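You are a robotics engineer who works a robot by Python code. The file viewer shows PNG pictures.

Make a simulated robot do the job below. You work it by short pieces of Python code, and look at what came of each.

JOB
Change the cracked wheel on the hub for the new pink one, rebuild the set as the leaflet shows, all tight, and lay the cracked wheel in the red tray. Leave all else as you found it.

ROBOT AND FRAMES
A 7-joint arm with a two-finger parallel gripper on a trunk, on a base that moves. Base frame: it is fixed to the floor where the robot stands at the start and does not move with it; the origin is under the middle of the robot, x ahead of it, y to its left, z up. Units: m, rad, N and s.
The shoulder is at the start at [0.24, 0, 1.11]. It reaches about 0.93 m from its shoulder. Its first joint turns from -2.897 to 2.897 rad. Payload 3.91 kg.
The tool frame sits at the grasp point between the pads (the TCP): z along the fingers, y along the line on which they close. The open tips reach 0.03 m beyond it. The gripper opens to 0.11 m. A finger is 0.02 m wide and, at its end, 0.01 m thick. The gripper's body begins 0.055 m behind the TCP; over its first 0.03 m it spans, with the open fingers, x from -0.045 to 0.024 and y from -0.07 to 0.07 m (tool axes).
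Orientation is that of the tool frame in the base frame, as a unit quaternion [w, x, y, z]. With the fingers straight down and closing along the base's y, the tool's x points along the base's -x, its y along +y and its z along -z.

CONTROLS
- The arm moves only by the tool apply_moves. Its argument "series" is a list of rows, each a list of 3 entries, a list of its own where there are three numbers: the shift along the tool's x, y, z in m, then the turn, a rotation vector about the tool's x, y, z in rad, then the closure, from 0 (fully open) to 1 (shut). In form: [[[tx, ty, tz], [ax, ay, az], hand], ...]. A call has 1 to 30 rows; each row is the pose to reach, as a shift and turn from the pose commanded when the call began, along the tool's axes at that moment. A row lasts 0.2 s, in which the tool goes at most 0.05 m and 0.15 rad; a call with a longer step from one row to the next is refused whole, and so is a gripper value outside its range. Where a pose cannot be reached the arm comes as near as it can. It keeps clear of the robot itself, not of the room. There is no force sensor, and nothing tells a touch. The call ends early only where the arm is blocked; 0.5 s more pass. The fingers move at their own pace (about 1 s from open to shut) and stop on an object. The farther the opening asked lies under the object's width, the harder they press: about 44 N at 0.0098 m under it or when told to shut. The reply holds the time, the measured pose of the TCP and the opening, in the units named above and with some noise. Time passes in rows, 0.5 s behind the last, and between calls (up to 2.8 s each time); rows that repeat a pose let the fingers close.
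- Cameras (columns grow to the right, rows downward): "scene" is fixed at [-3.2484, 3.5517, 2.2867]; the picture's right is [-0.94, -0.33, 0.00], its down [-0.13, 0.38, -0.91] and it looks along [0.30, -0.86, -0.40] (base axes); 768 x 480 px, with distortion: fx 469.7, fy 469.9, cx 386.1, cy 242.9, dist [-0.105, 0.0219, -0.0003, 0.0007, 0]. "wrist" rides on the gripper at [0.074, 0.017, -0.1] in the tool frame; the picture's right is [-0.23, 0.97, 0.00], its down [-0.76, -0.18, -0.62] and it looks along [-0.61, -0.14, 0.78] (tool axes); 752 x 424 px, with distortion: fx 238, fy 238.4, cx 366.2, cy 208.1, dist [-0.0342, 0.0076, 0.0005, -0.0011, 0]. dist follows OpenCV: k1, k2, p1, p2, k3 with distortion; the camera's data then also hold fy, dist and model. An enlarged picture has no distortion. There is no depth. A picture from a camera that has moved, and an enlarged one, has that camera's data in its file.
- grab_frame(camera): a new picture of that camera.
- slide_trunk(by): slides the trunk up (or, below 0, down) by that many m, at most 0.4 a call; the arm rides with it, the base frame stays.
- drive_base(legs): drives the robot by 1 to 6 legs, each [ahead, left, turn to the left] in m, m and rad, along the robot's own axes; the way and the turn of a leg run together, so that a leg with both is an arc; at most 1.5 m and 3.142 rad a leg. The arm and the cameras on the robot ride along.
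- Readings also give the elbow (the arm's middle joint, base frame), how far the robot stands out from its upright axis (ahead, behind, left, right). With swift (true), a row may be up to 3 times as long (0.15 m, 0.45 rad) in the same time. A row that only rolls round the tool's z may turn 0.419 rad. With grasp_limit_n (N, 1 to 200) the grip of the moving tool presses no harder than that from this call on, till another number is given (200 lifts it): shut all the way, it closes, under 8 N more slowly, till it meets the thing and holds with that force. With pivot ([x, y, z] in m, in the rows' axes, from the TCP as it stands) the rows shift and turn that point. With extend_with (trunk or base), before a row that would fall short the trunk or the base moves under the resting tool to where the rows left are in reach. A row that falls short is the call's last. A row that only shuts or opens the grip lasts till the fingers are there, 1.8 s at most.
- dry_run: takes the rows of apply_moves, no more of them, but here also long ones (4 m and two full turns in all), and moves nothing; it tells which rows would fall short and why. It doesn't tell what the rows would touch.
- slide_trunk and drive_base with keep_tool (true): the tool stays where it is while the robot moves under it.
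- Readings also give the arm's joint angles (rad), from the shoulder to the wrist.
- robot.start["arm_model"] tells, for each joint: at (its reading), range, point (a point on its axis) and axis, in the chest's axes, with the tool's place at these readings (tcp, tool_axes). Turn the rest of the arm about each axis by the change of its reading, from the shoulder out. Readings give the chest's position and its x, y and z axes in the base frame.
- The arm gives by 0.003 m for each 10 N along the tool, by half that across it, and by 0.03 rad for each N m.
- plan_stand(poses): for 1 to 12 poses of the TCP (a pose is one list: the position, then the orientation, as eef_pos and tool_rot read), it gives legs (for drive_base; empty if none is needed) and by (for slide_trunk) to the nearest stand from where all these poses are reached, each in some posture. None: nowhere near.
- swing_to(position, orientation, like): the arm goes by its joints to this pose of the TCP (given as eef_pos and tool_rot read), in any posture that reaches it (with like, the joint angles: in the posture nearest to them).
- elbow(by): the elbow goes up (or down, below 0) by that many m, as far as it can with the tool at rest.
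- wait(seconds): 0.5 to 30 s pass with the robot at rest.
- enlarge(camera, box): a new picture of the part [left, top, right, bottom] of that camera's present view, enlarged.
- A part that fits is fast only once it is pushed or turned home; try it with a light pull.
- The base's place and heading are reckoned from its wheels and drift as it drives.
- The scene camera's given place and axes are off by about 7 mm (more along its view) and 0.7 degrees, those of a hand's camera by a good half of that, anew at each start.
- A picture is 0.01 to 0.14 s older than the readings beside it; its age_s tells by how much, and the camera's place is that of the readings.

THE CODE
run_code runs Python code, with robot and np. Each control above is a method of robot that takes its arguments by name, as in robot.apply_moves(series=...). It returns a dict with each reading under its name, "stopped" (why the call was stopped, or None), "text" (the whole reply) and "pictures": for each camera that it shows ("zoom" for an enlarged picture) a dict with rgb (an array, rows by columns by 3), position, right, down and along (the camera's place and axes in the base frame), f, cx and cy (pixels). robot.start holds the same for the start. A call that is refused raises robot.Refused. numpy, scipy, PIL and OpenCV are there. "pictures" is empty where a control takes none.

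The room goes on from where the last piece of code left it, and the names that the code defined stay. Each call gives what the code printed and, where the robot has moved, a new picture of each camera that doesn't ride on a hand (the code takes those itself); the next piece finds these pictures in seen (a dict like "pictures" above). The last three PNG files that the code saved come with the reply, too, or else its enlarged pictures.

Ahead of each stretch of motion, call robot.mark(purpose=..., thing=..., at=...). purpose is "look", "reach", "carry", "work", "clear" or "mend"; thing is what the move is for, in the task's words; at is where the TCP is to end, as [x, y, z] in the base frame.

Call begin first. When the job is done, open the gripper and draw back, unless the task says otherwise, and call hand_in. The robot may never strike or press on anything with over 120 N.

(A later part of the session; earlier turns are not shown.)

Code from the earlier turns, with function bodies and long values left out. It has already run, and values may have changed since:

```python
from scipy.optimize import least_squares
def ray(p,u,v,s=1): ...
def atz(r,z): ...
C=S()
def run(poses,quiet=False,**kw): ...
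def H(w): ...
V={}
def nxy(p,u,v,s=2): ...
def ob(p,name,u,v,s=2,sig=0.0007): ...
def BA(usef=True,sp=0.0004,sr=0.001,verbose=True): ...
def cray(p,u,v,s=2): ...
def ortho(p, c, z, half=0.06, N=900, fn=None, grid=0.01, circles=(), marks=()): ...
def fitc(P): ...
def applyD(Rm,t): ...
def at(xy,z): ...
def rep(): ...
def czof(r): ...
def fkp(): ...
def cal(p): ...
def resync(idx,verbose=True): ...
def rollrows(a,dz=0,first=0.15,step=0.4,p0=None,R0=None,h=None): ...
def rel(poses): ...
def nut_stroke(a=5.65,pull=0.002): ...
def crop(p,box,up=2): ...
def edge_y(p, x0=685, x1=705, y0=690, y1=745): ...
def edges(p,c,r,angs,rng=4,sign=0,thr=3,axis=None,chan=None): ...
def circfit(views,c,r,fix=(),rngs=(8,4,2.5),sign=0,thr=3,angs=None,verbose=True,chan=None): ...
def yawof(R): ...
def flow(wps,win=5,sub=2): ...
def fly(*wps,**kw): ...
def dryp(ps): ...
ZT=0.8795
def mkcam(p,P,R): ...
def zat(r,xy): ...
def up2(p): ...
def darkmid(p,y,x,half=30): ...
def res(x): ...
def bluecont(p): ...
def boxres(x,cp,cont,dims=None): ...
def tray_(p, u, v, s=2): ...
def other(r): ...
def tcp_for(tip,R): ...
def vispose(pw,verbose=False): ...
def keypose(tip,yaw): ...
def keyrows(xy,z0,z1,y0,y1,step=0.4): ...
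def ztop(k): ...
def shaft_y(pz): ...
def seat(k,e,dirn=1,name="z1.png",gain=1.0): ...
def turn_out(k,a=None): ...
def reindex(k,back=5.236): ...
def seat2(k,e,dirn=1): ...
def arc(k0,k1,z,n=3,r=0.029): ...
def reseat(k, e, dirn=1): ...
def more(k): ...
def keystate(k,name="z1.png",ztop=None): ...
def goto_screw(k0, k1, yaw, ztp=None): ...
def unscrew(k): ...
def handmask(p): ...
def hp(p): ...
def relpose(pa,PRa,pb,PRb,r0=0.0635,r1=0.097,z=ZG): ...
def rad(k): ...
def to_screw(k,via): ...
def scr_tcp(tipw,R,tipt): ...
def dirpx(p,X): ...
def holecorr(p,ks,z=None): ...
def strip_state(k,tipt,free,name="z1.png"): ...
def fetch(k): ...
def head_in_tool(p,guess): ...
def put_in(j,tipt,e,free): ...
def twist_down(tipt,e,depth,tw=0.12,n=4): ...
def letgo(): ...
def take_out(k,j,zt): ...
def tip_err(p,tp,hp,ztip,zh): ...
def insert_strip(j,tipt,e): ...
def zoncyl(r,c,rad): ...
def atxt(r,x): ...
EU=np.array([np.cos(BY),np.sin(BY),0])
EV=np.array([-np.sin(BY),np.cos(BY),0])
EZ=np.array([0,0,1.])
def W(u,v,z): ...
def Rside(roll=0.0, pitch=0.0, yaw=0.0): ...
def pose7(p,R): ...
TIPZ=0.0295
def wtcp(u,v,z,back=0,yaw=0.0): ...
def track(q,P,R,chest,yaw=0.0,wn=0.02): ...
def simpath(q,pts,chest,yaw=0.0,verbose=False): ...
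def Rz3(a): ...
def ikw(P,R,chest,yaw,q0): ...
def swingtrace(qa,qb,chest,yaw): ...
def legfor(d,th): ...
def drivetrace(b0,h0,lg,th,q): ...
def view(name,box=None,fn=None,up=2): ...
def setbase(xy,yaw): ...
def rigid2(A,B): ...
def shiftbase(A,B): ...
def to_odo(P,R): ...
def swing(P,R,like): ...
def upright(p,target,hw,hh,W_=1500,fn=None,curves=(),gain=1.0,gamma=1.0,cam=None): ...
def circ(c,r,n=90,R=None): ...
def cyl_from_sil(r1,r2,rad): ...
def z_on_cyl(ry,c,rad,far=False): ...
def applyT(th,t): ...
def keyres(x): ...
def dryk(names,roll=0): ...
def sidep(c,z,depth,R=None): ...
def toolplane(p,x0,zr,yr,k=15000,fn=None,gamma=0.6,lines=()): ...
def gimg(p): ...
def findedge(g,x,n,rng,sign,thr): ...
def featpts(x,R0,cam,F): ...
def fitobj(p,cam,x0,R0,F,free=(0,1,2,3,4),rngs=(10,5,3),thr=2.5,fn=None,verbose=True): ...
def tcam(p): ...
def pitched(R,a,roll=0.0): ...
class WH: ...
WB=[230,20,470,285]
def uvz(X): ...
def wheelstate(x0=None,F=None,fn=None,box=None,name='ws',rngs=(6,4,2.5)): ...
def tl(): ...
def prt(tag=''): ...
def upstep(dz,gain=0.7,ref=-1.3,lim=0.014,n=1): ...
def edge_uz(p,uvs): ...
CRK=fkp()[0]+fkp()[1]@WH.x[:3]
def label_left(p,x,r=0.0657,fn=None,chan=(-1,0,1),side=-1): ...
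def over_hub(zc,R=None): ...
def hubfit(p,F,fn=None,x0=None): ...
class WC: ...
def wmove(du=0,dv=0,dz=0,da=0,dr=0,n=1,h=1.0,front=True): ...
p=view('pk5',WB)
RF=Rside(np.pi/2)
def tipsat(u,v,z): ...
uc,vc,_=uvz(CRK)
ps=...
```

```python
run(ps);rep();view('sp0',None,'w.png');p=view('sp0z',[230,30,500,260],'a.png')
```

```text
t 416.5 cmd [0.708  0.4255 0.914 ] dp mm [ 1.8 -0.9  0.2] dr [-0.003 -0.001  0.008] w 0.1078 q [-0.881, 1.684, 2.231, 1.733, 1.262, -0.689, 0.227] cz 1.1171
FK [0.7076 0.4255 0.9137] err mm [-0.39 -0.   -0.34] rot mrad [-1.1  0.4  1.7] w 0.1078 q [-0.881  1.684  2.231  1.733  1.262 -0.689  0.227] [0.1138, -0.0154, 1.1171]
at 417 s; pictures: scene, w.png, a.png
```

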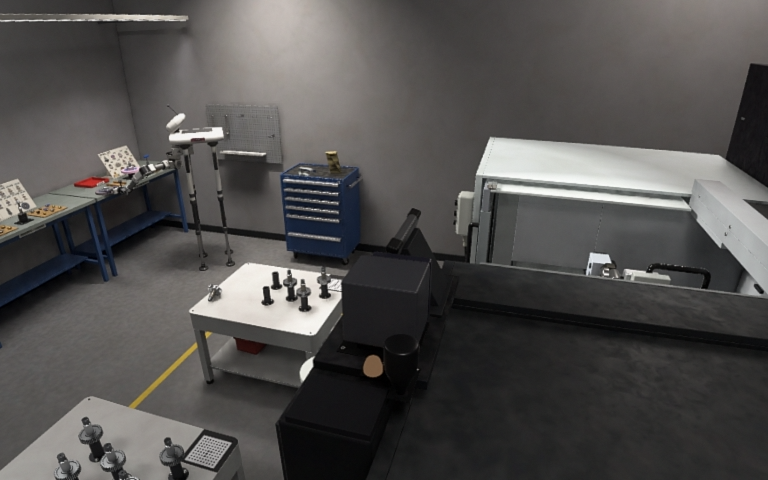

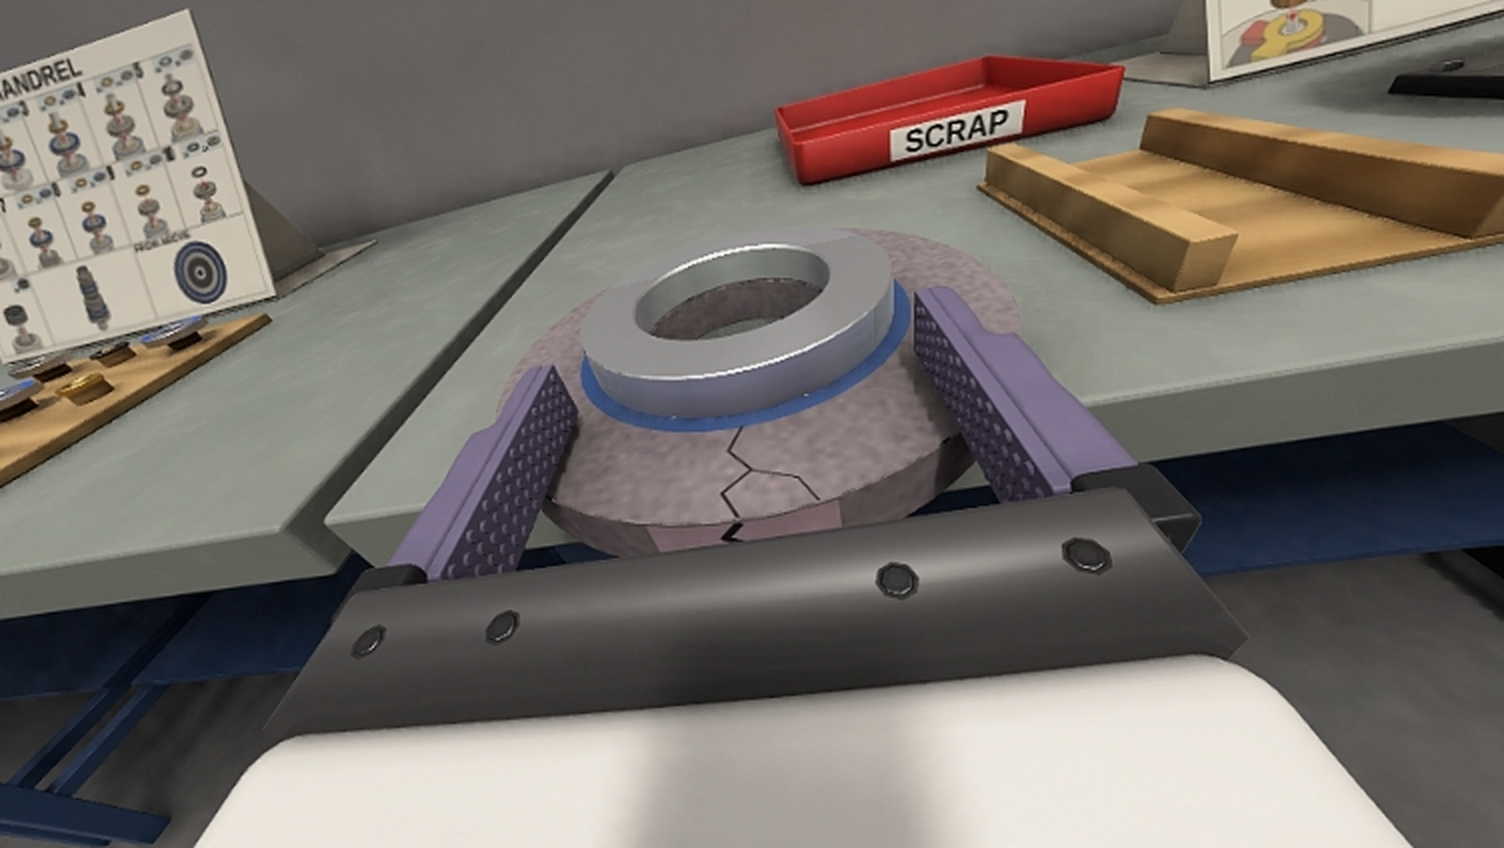

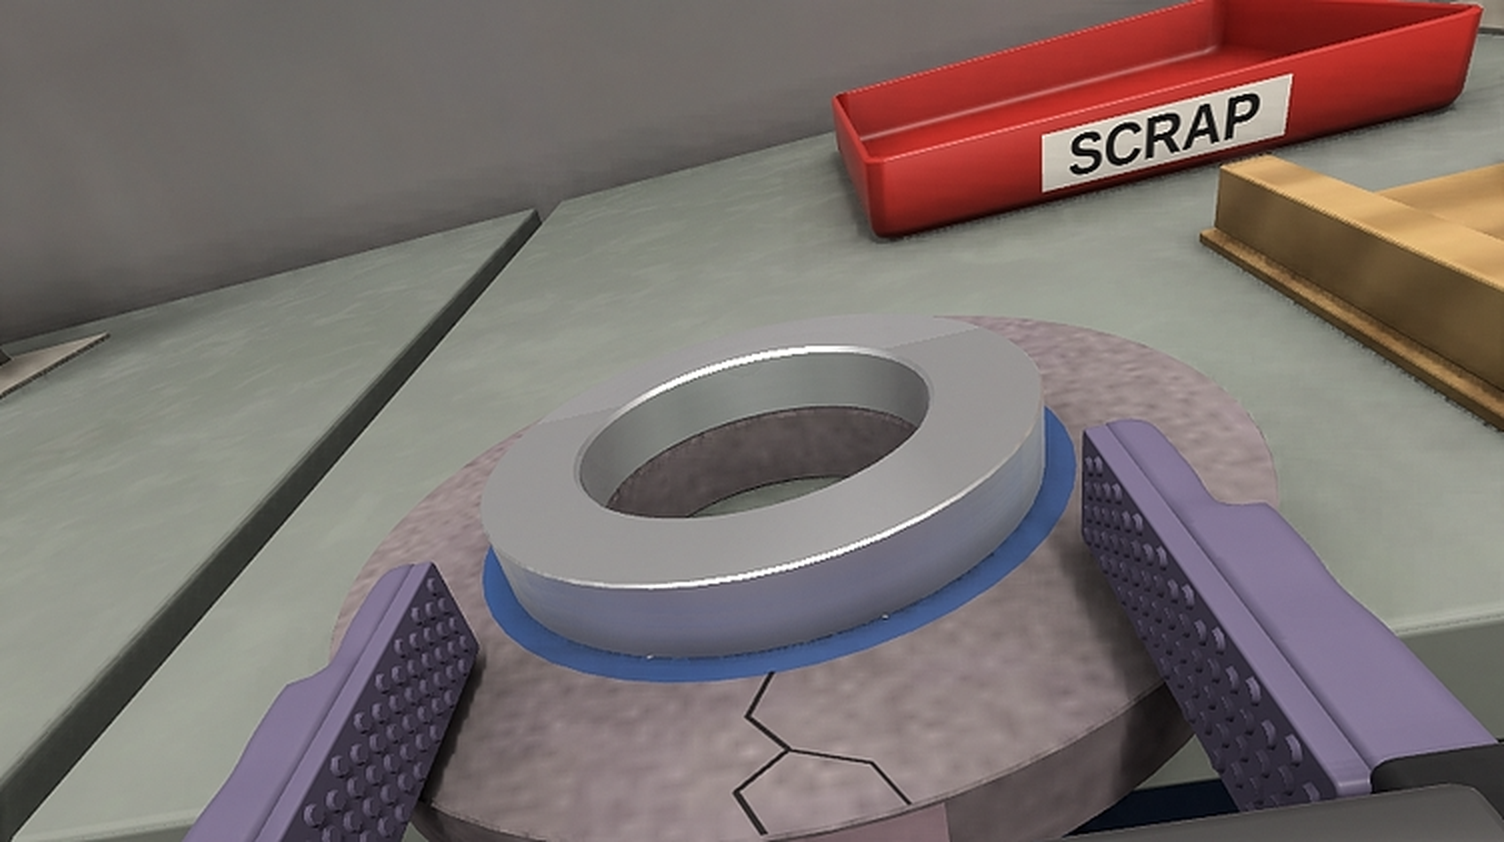

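```python
ROT1=np.array([[0,0,1],[0,-1,0],[1,0,0.]])
FS=[('arc',0.06,-0.0075,-65,65,0),('sil',0.06,-0.005,0.005,1,0),('sil',0.06,-0.005,0.005,-1,0),('arc',0.0594,0.008,85,110,0),('arc',0.0594,0.008,-110,-85,0),('arc',0.039,0.008,-50,50,0),('arc',0.0383,-0.0072,130,230,0)]
p=V['sp0z'];x=fitobj(p,tcam(p),[-0.005,0,0.0795,0,0],ROT1,FS,rngs=(8,4,2.5),fn='a.png')
x2=fitobj(p,tcam(p),x,ROT1,[('arc',0.0657,-0.0078,-80,80,0)]+FS,rngs=(3,2.5))
P,R=fkp();print(uvz(P+R@x[:3]))
for uv in ((1085,430),(1084,537),(432,563),(479,648)):
    o,d=ray(tcam(p),*uv,2);print((o+d*((0.0539*np.sign(uv[0]-700)+0.0005*np.sign(uv[0]-700)-o[1])/d[1])).round(4))
# tray corners for later
for uv in ((878,236),(1455,106)): print('tray foot',uvz(atz(cray(p,*uv),ZT)))
a=atz(cray(p,878,236),ZT);print(uvz(zat(cray(p,872,158),a)))
```

```text
obj mm [-6.57 -0.99 79.87] tilt mrad [ 3.6 -7.4] n 209 / 213 med 0.13
obj mm [-6.37 -0.96 79.38] tilt mrad [ 3.8 -7.4] n 290 / 293 med 0.25
[-0.1012  0.4759  0.907 ]
[0.0094 0.0544 0.0293]
[-0.0098  0.0544  0.029 ]
[ 0.0093 -0.0544  0.0295]
[-0.0099 -0.0544  0.0296]
tray foot [0.1664 0.4234 0.8795]
tray foot [0.1522 0.1795 0.8795]
[0.1662 0.4218 0.9125]
at 417 s; pictures: a.png
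```

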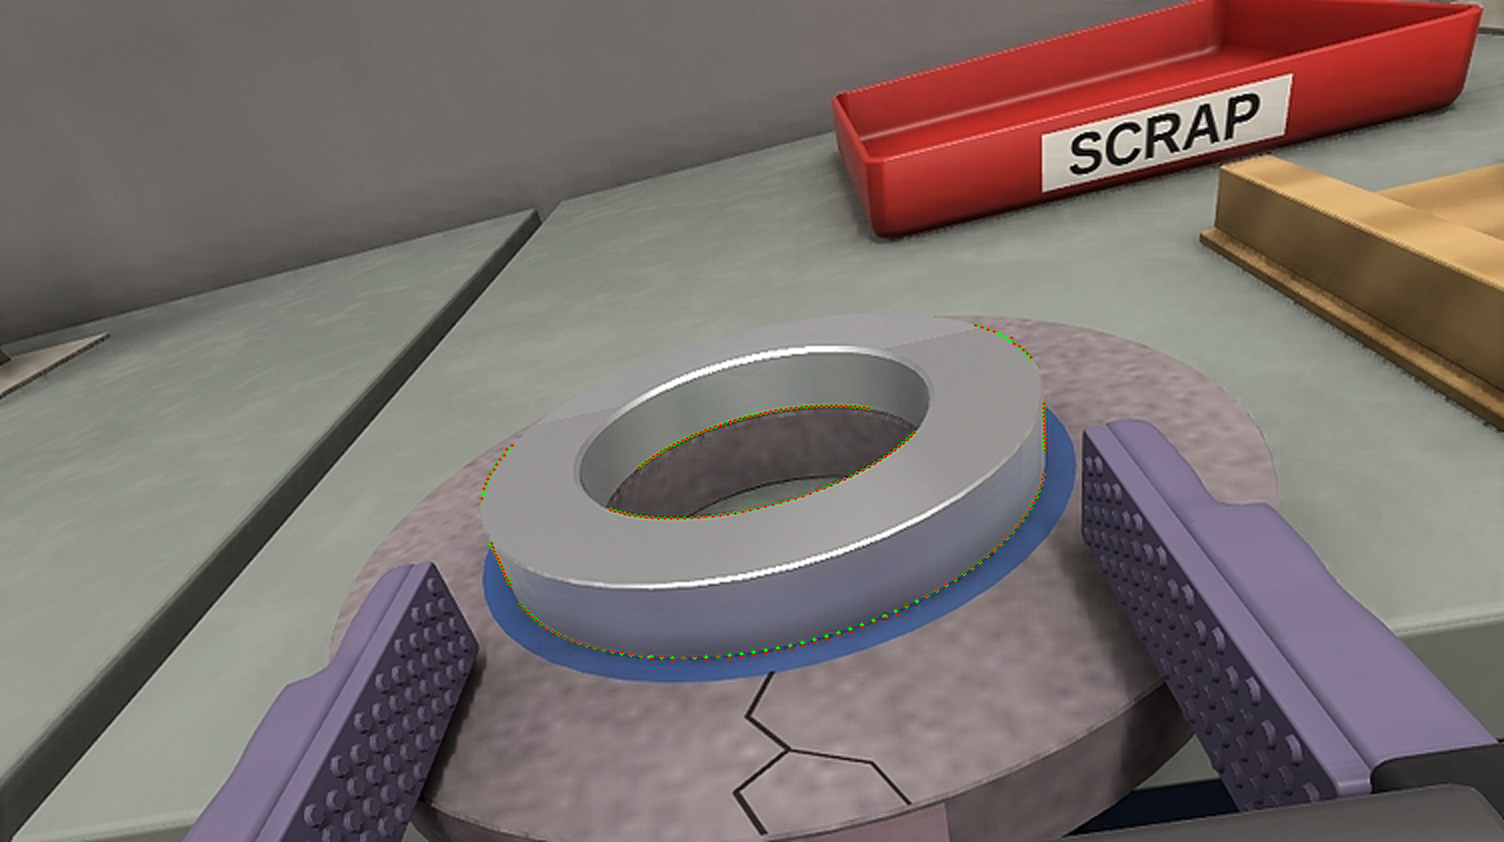

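```python
P=C.p.copy();D_=EU*0.0258+EV*0.001-EZ*0.0027
run([(P+D_*0.2,C.R,H(0.103)),(P+EU*0.011+EV*0.001-EZ*0.002,C.R,H(0.103)),(P+D_-EU*0.009,C.R,0.0),(P+D_-EU*0.005,C.R,0.0),(P+D_-EU*0.002,C.R,0.0),(P+D_,C.R,0.0)]);rep()
SB_=[230,50,500,280]
p=view('sp1',SB_);x=fitobj(p,tcam(p),[-0.0038,0,0.054,0,0],ROT1,FS,rngs=(8,4,2.5),fn='a.png')
```

```text
t 418.1 cmd [0.7336 0.4281 0.9113] dp mm [ 2.9 -0.4  1.2] dr [-0.004 -0.003  0.004] w 0.1098 q [-0.817, 1.642, 2.225, 1.641, 1.274, -0.675, 0.202] cz 1.1258
FK [0.7336 0.4282 0.9116] err mm [-0.04  0.1   0.31] rot mrad [-3.7 -1.7 -0.8] w 0.1098 q [-0.817  1.642  2.225  1.641  1.274 -0.675  0.202] [0.1158, -0.0161, 1.1258]
obj mm [-4.94 -0.04 54.54] tilt mrad [ 3.6 -7.9] n 208 / 213 med 0.13
at 418 s; pictures: scene, a.png
```

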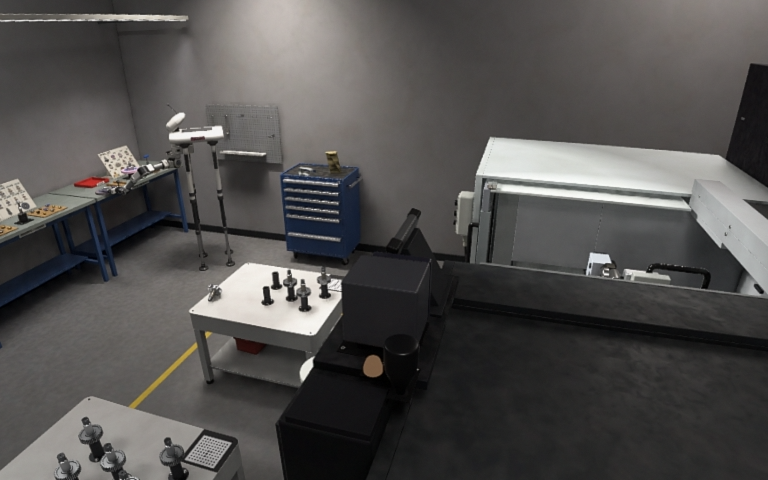

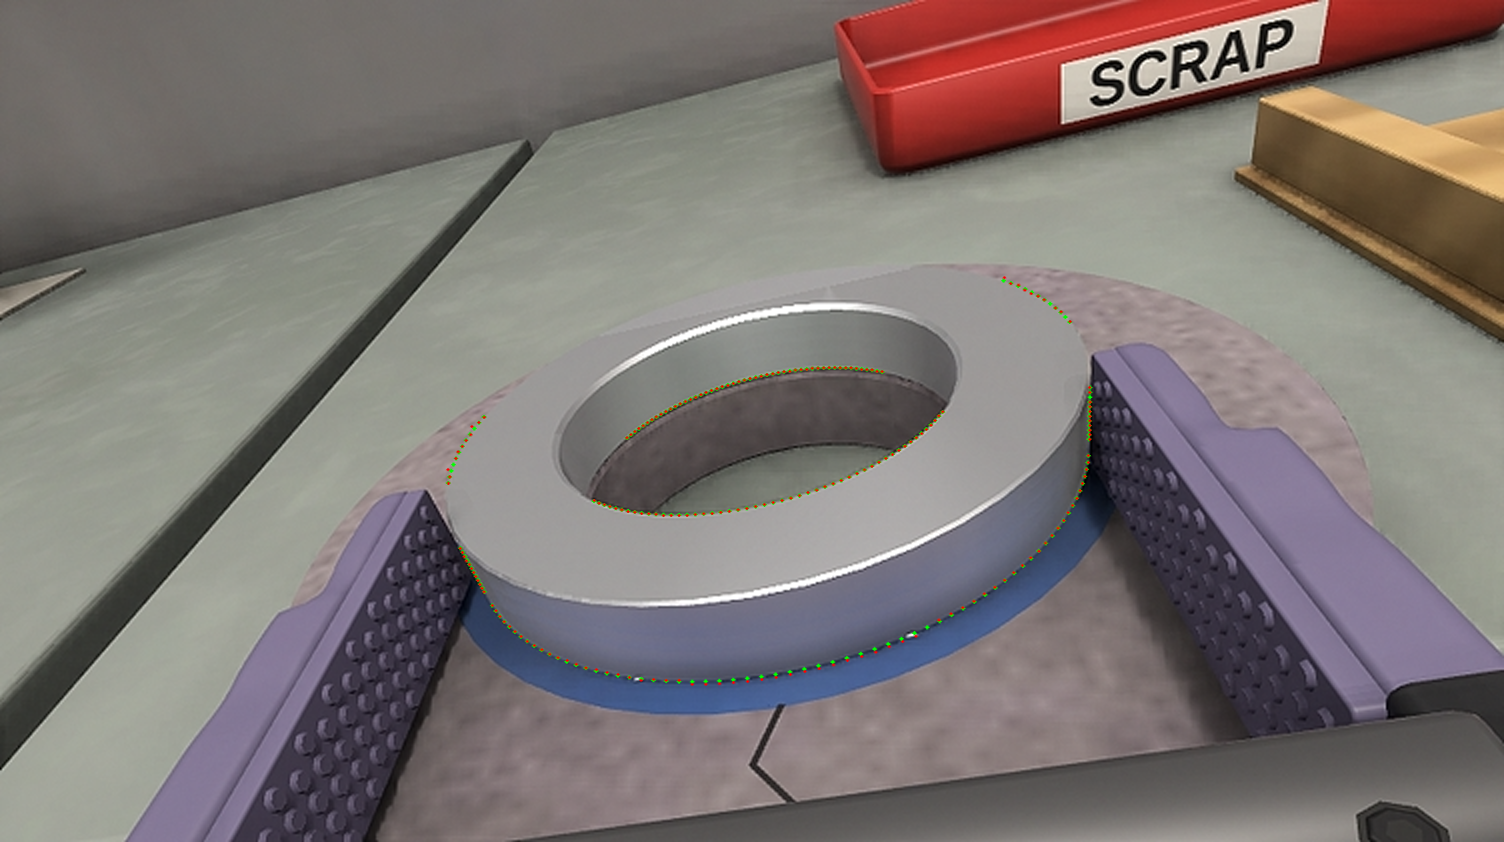

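```python
P=C.p+EU*0.001-EZ*0.0008
robot.mark(purpose="carry",thing="spacer ring",at=[float(x) for x in tipsat(-0.025,0,0.986)])
run([(P,C.R,0.0),(P,C.R,1.0)]);
p=view('sp2',SB_);x=fitobj(p,tcam(p),x,ROT1,FS,rngs=(8,4,2.5),fn='a.png')
if C.r['gripper_width']>0.1:
    run([(P+EZ*0.002,C.R,1.0),(P+EZ*0.005,C.R,1.0)]);rep()
    p=view('sp3',SB_);x=fitobj(p,tcam(p),x,ROT1,FS,rngs=(8,4,2.5),fn='b.png')
```

```text
t 419.6 cmd [0.7346 0.4281 0.9105] dp mm [1.4 0.6 1. ] dr [-0.001 -0.003  0.004] w 0.1071 q [-0.815, 1.639, 2.225, 1.637, 1.279, -0.675, 0.201] cz 1.1258
obj mm [-5.64 -0.4  57.86] tilt mrad [ 0.9 19.5] n 189 / 213 med 0.21
t 420.4 cmd [0.7346 0.4281 0.9155] dp mm [ 1.4 -1.9 -1.3] dr [-0.001  0.001  0.004] w 0.1065 q [-0.817, 1.648, 2.222, 1.644, 1.271, -0.668, 0.202] cz 1.1258
FK [0.7344 0.4278 0.914 ] err mm [-0.26 -0.33 -1.53] rot mrad [-2.5  2.3 -3. ] w 0.1065 q [-0.817  1.648  2.222  1.644  1.271 -0.668  0.202] [0.1159, -0.016, 1.1258]
obj mm [-5.08 -0.32 57.84] tilt mrad [ 3.3 22.6] n 209 / 213 med 0.12
at 420 s; pictures: scene, a.png, b.png
```

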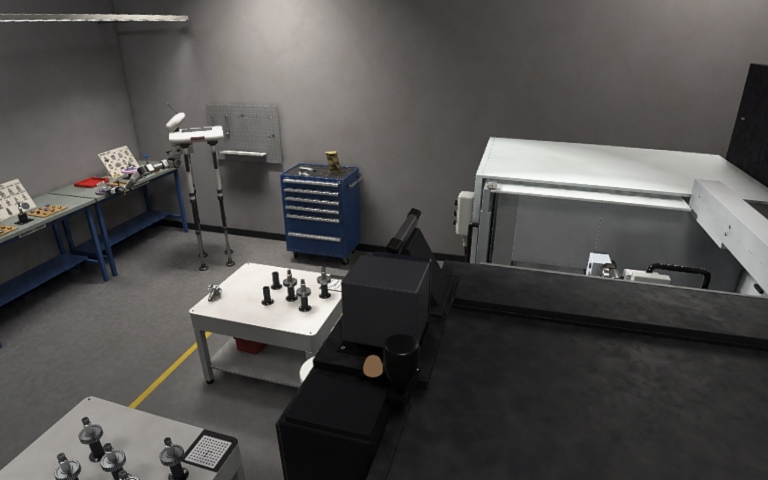

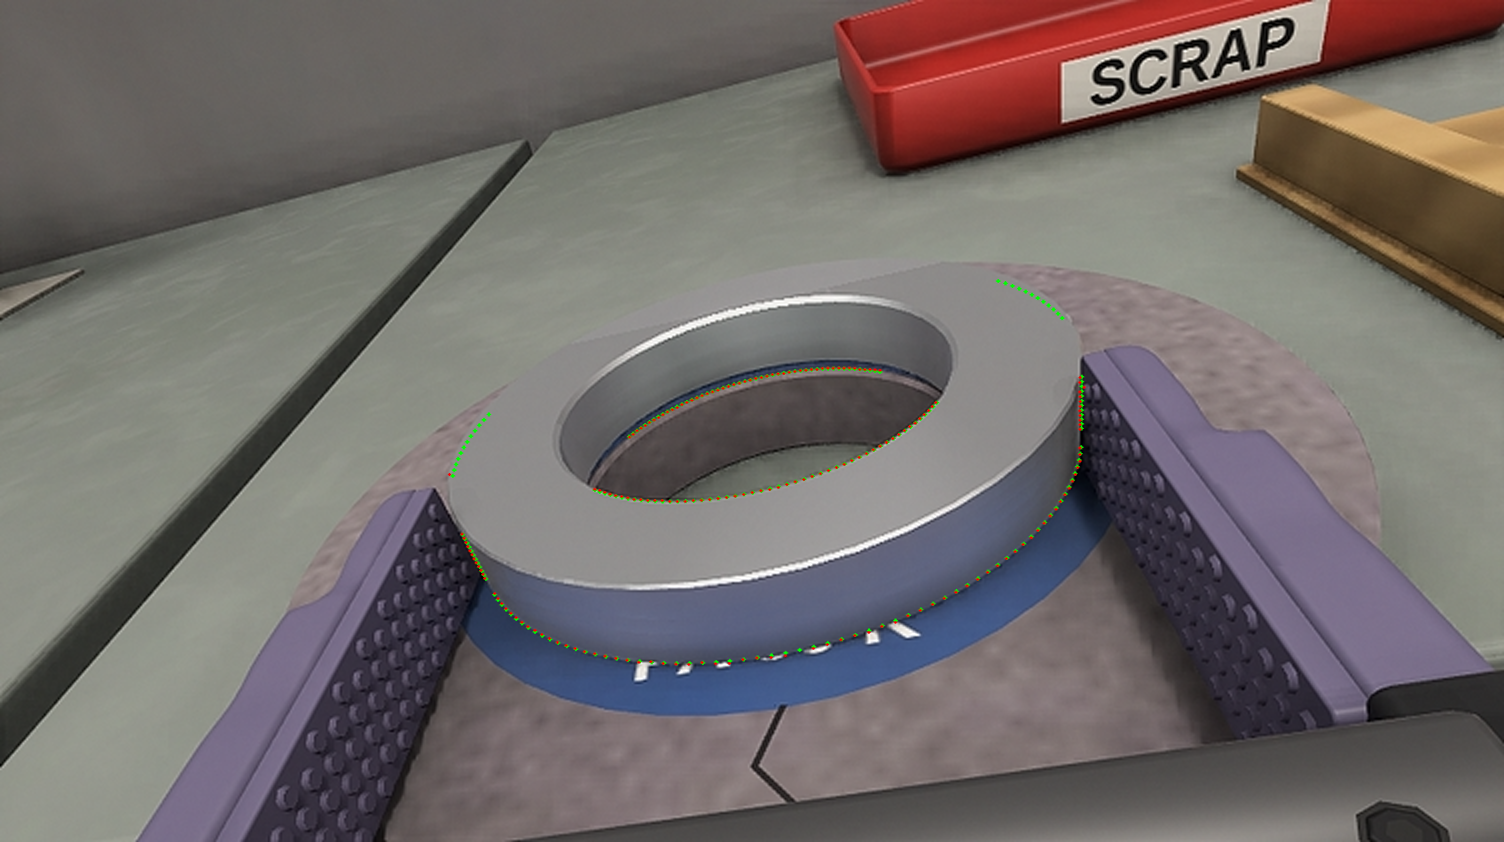

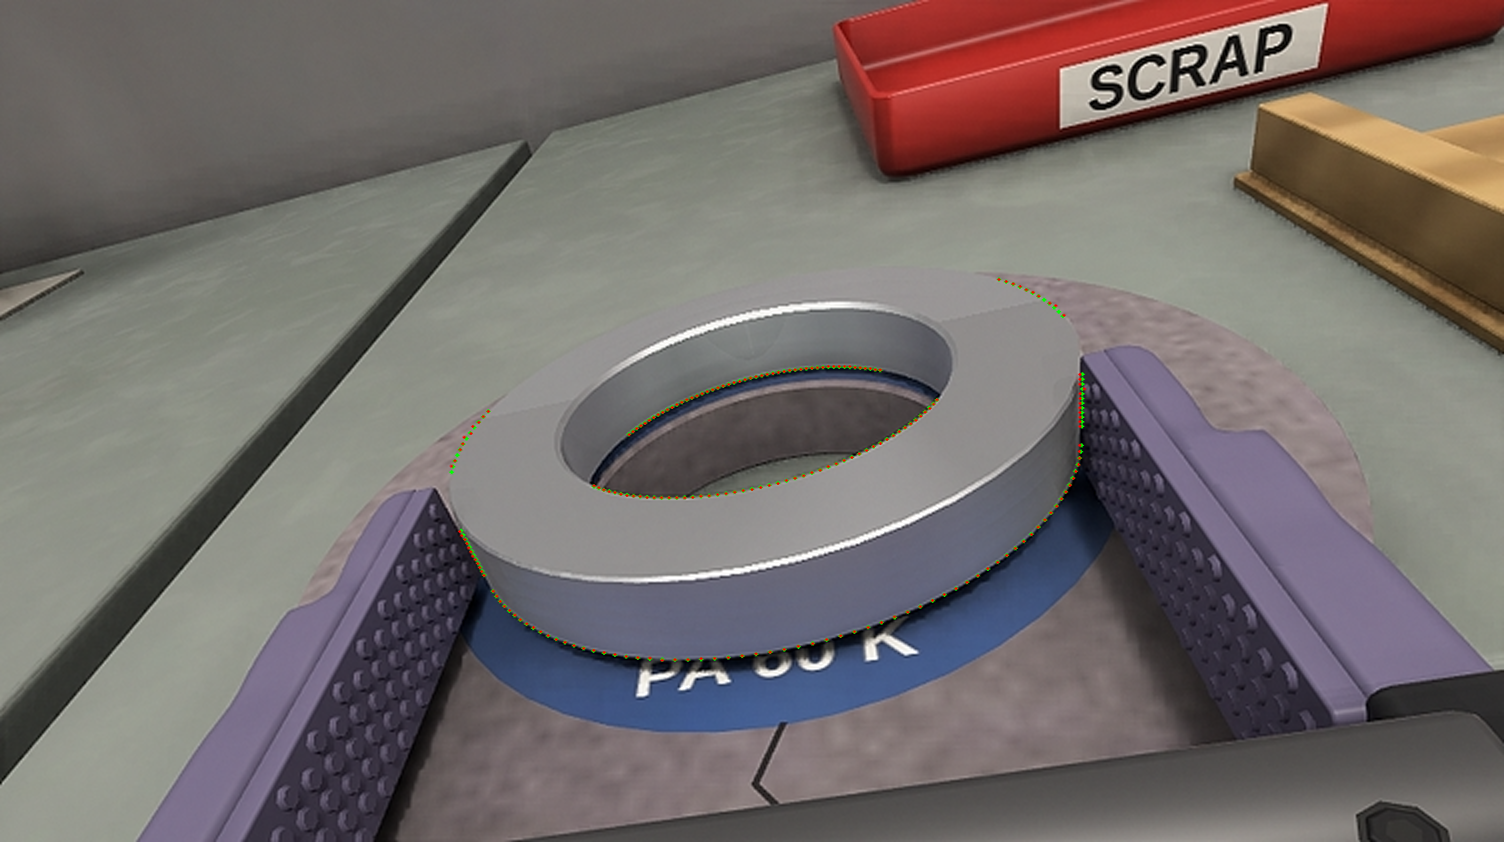

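```python
run([(P+EZ*0.007,C.R,1.0),(P+EZ*0.009,C.R,1.0)]);rep()
FS2=[f for f in FS if f[1]!=0.0383]+[('arc',0.0392,0.008,140,220,0)]
p=view('sp4',SB_);x=fitobj(p,tcam(p),x,ROT1,FS,rngs=(8,4,2.5),fn='b.png')
p=view('sp4l',[285,150,330,220],'a.png');p=view('sp4r',[435,130,480,200],'c.png')
```

```text
t 421.0 cmd [0.7346 0.4281 0.9195] dp mm [ 1.3 -0.6 -0.4] dr [-0.003  0.003  0.005] w 0.1065 q [-0.82, 1.655, 2.217, 1.649, 1.265, -0.663, 0.204] cz 1.1258
FK [0.7345 0.4285 0.918 ] err mm [-0.17  0.41 -1.53] rot mrad [-1.9  2.8 -1.7] w 0.1065 q [-0.82   1.655  2.217  1.649  1.265 -0.663  0.204] [0.116, -0.0159, 1.1258]
obj mm [-6.2  -0.32 57.99] tilt mrad [ 3.2 65.2] n 208 / 213 med 0.15
at 421 s; pictures: scene, b.png, a.png, c.png
```

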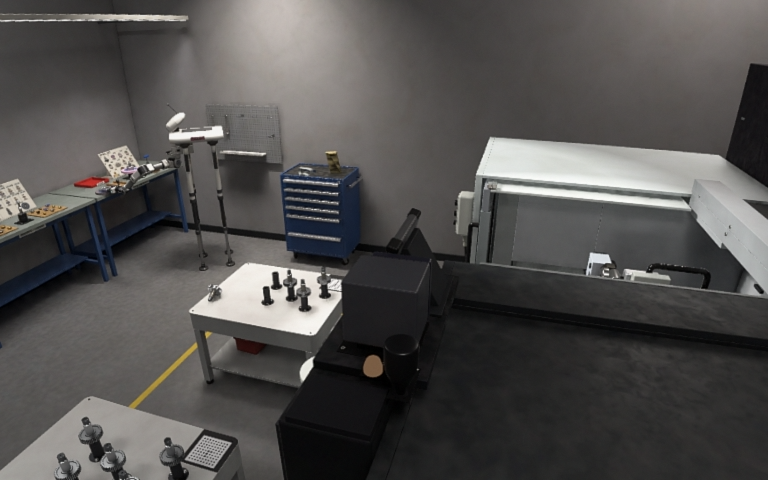

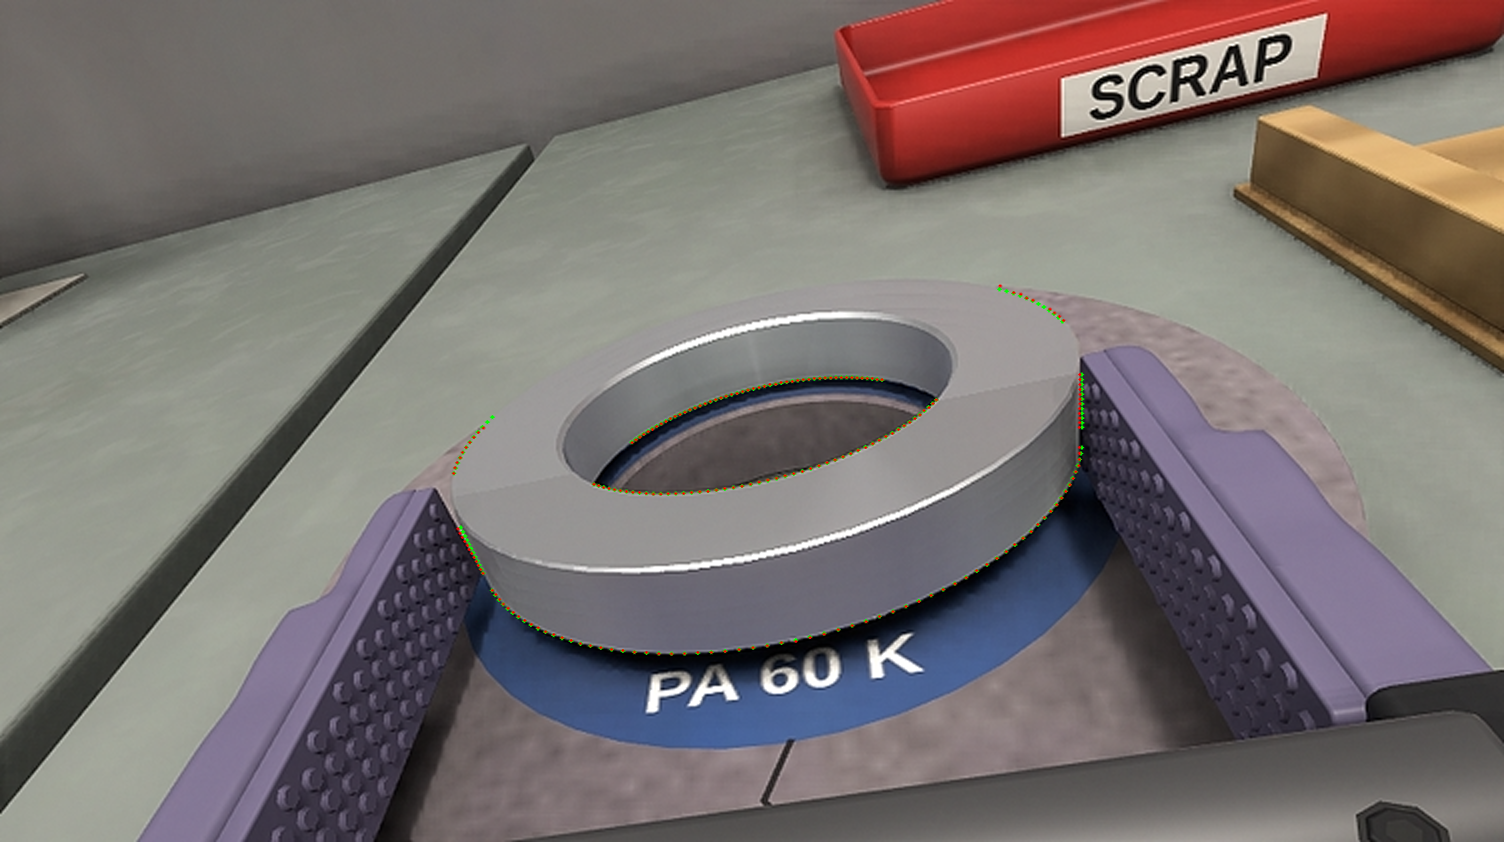

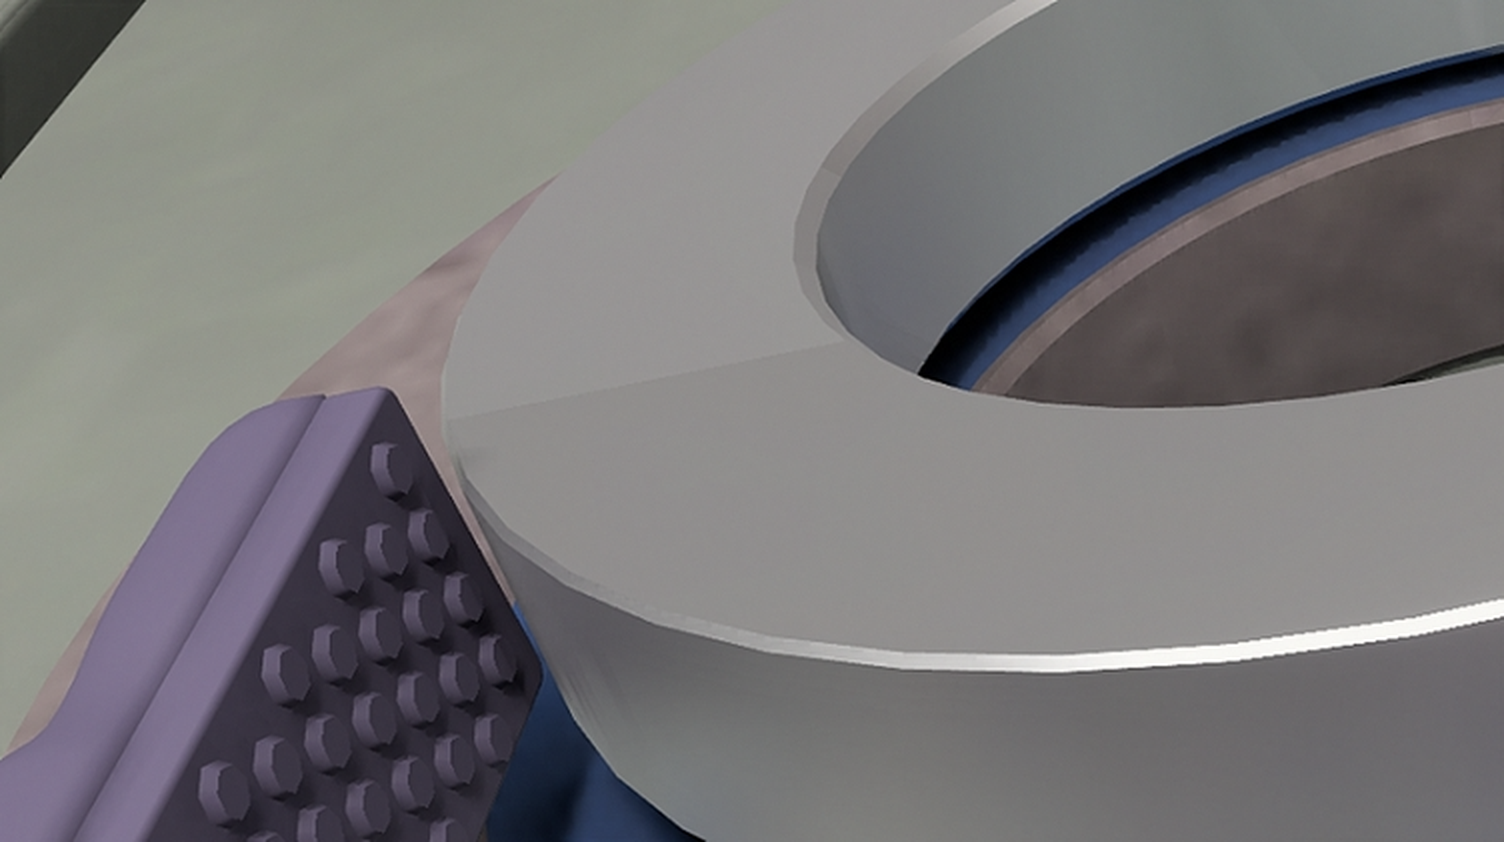

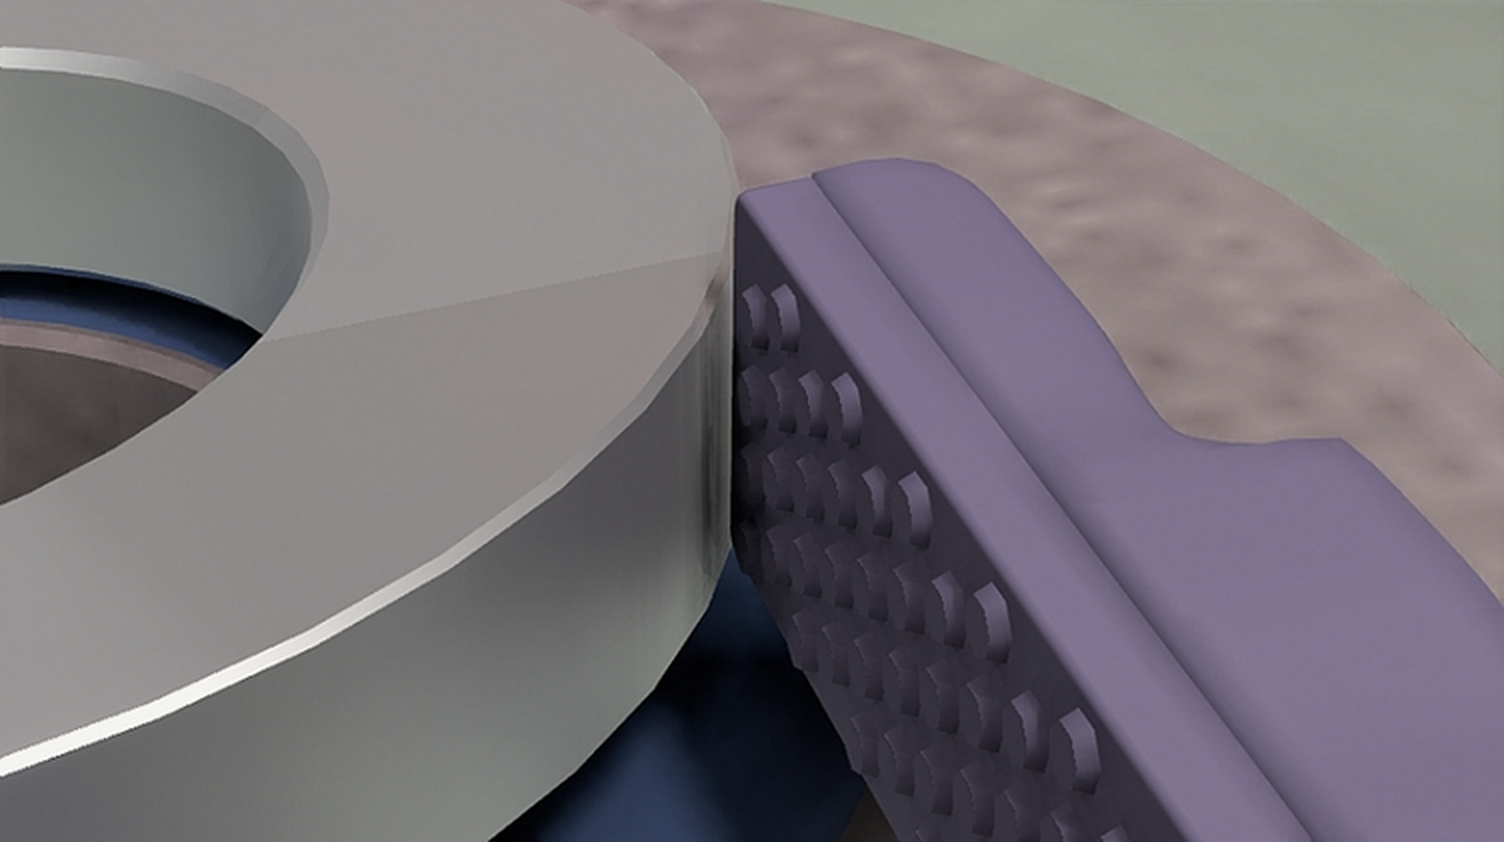

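```python
Pf,Rf=fkp();cs=Pf+Rf@x[:3];print(uvz(cs))
du=(uc-0.063)-uvz(cs)[0];print(du)
Pd=P+EU*du
robot.mark(purpose="mend",thing="spacer ring",at=[float(x) for x in Pd])
fly((P+EZ*0.0035-EU*0.004,None,None,0.004),(Pd+EZ*0.003+EU*0.006,None,None,0.010),(Pd+EZ*0.0005,None,None,0.004));rep()
p=view('sp5',SB_);x=fitobj(p,tcam(p),[-0.0045,-0.0003,0.058,0.003,0],ROT1,FS2,rngs=(8,4,2.5),fn='a.png')
Pf,Rf=fkp();print(uvz(Pf+Rf@x[:3]))
```

```text
[-0.0961  0.4764  0.9116]
-0.06810000000000001
rows 12
t 424.6 cmd [0.6667 0.424  0.911 ] dp mm [ 1.8 -1.7  0.4] dr [ 0.    -0.001  0.002] w 0.0115 q [-1.004, 1.63, 2.218, 1.803, 1.365, -0.668, 0.244] cz 1.1292
FK [0.6665 0.4245 0.9111] err mm [-0.21  0.5   0.13] rot mrad [-0.3 -2.1  0.4] w 0.0115 q [-1.004  1.63   2.218  1.803  1.365 -0.668  0.244] [0.1154, -0.0162, 1.1292]
obj mm [-5.5  -0.8  56.61] tilt mrad [-2.7 34.6] n 58 / 203 med 0.6
[-0.1656  0.4771  0.9057]
at 425 s; pictures: scene, a.png
```

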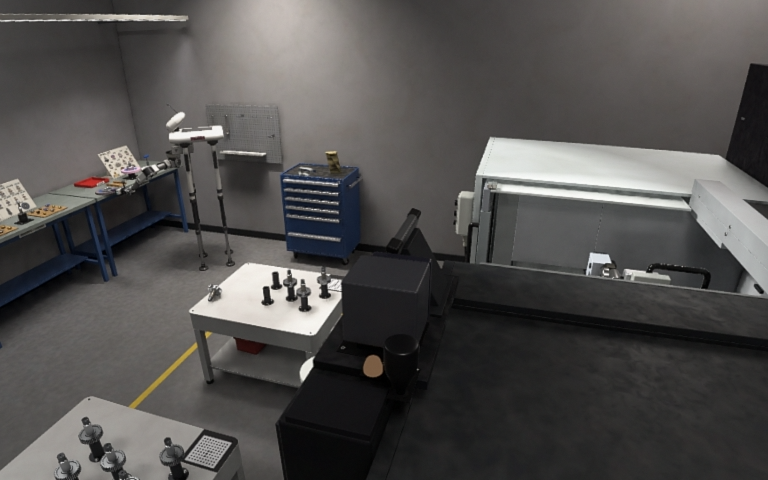

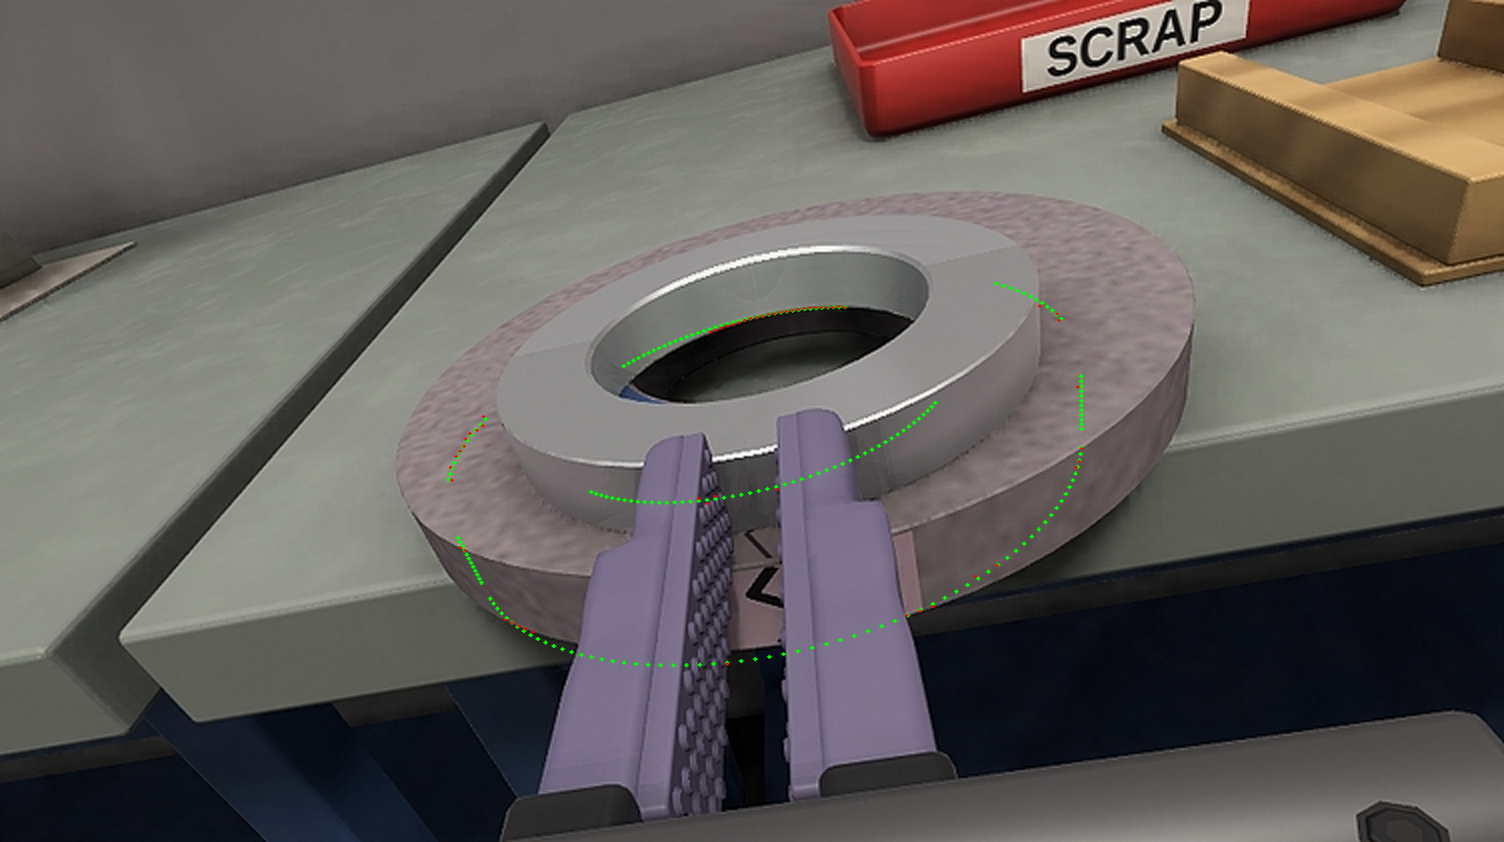

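```python
p=view('sp6',SB_)
FS3=[('arc',0.06,-0.0075,-65,-28,0),('arc',0.06,-0.0075,35,65,0),('sil',0.06,-0.005,0.005,1,0),('sil',0.06,-0.005,0.005,-1,0),('arc',0.0594,0.008,85,275,0),('arc',0.039,0.008,-50,50,0)]
cam=tcam(p)
def onx(uv,x0): o,d=ray(cam,*uv,2);return o+d*(x0-o[0])/d[0]
pts=np.array([onx(uv,0.0037) for uv in ((498,392),(1040,285),(900,215),(650,272),(620,464),(930,395))]);s=least_squares(lambda c:np.hypot(pts[:,1]-c[0],pts[:,2]-c[1])-0.0595,[0,0.09]);print(s.x,s.fun)
xs=fitobj(p,cam,[-0.0043,s.x[0],s.x[1],0.003,-0.005],ROT1,FS3,rngs=(8,4,2.5),fn='a.png')
FWT=[('arc',0.0995,0.01,70,130,0),('arc',0.0995,0.01,-130,-70,0),('sil',0.1,-0.006,0.006,1,0),('sil',0.1,-0.006,0.006,-1,0),('arc',0.1,-0.0095,25,60,0),('arc',0.1,-0.0095,-60,-30,0),('arc',0.1,0.0095,20,60,0),('arc',0.1,0.0095,-60,-25,0)]
xw=fitobj(p,cam,[-0.0223,0,0.121,0.003,-0.005],ROT1,FWT,rngs=(10,5,2.5),fn='b.png')
Pf,Rf=fkp();print('ring',uvz(Pf+Rf@xs[:3]),'wheel',uvz(Pf+Rf@xw[:3]))
```

```text
[0.0021 0.0886] [ 0.0005 -0.0011  0.0008 -0.0023 -0.0006 -0.0008]
obj mm [-4.27  0.75 90.82] tilt mrad [-0.5 -4.4] n 183 / 202 med 0.17
obj mm [-22.18   0.42 121.62] tilt mrad [ 0.4 -3.9] n 142 / 153 med 0.12
ring [-0.1314  0.4756  0.907 ] wheel [-0.1005  0.4759  0.8892]
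at 425 s; pictures: a.png, b.png
```

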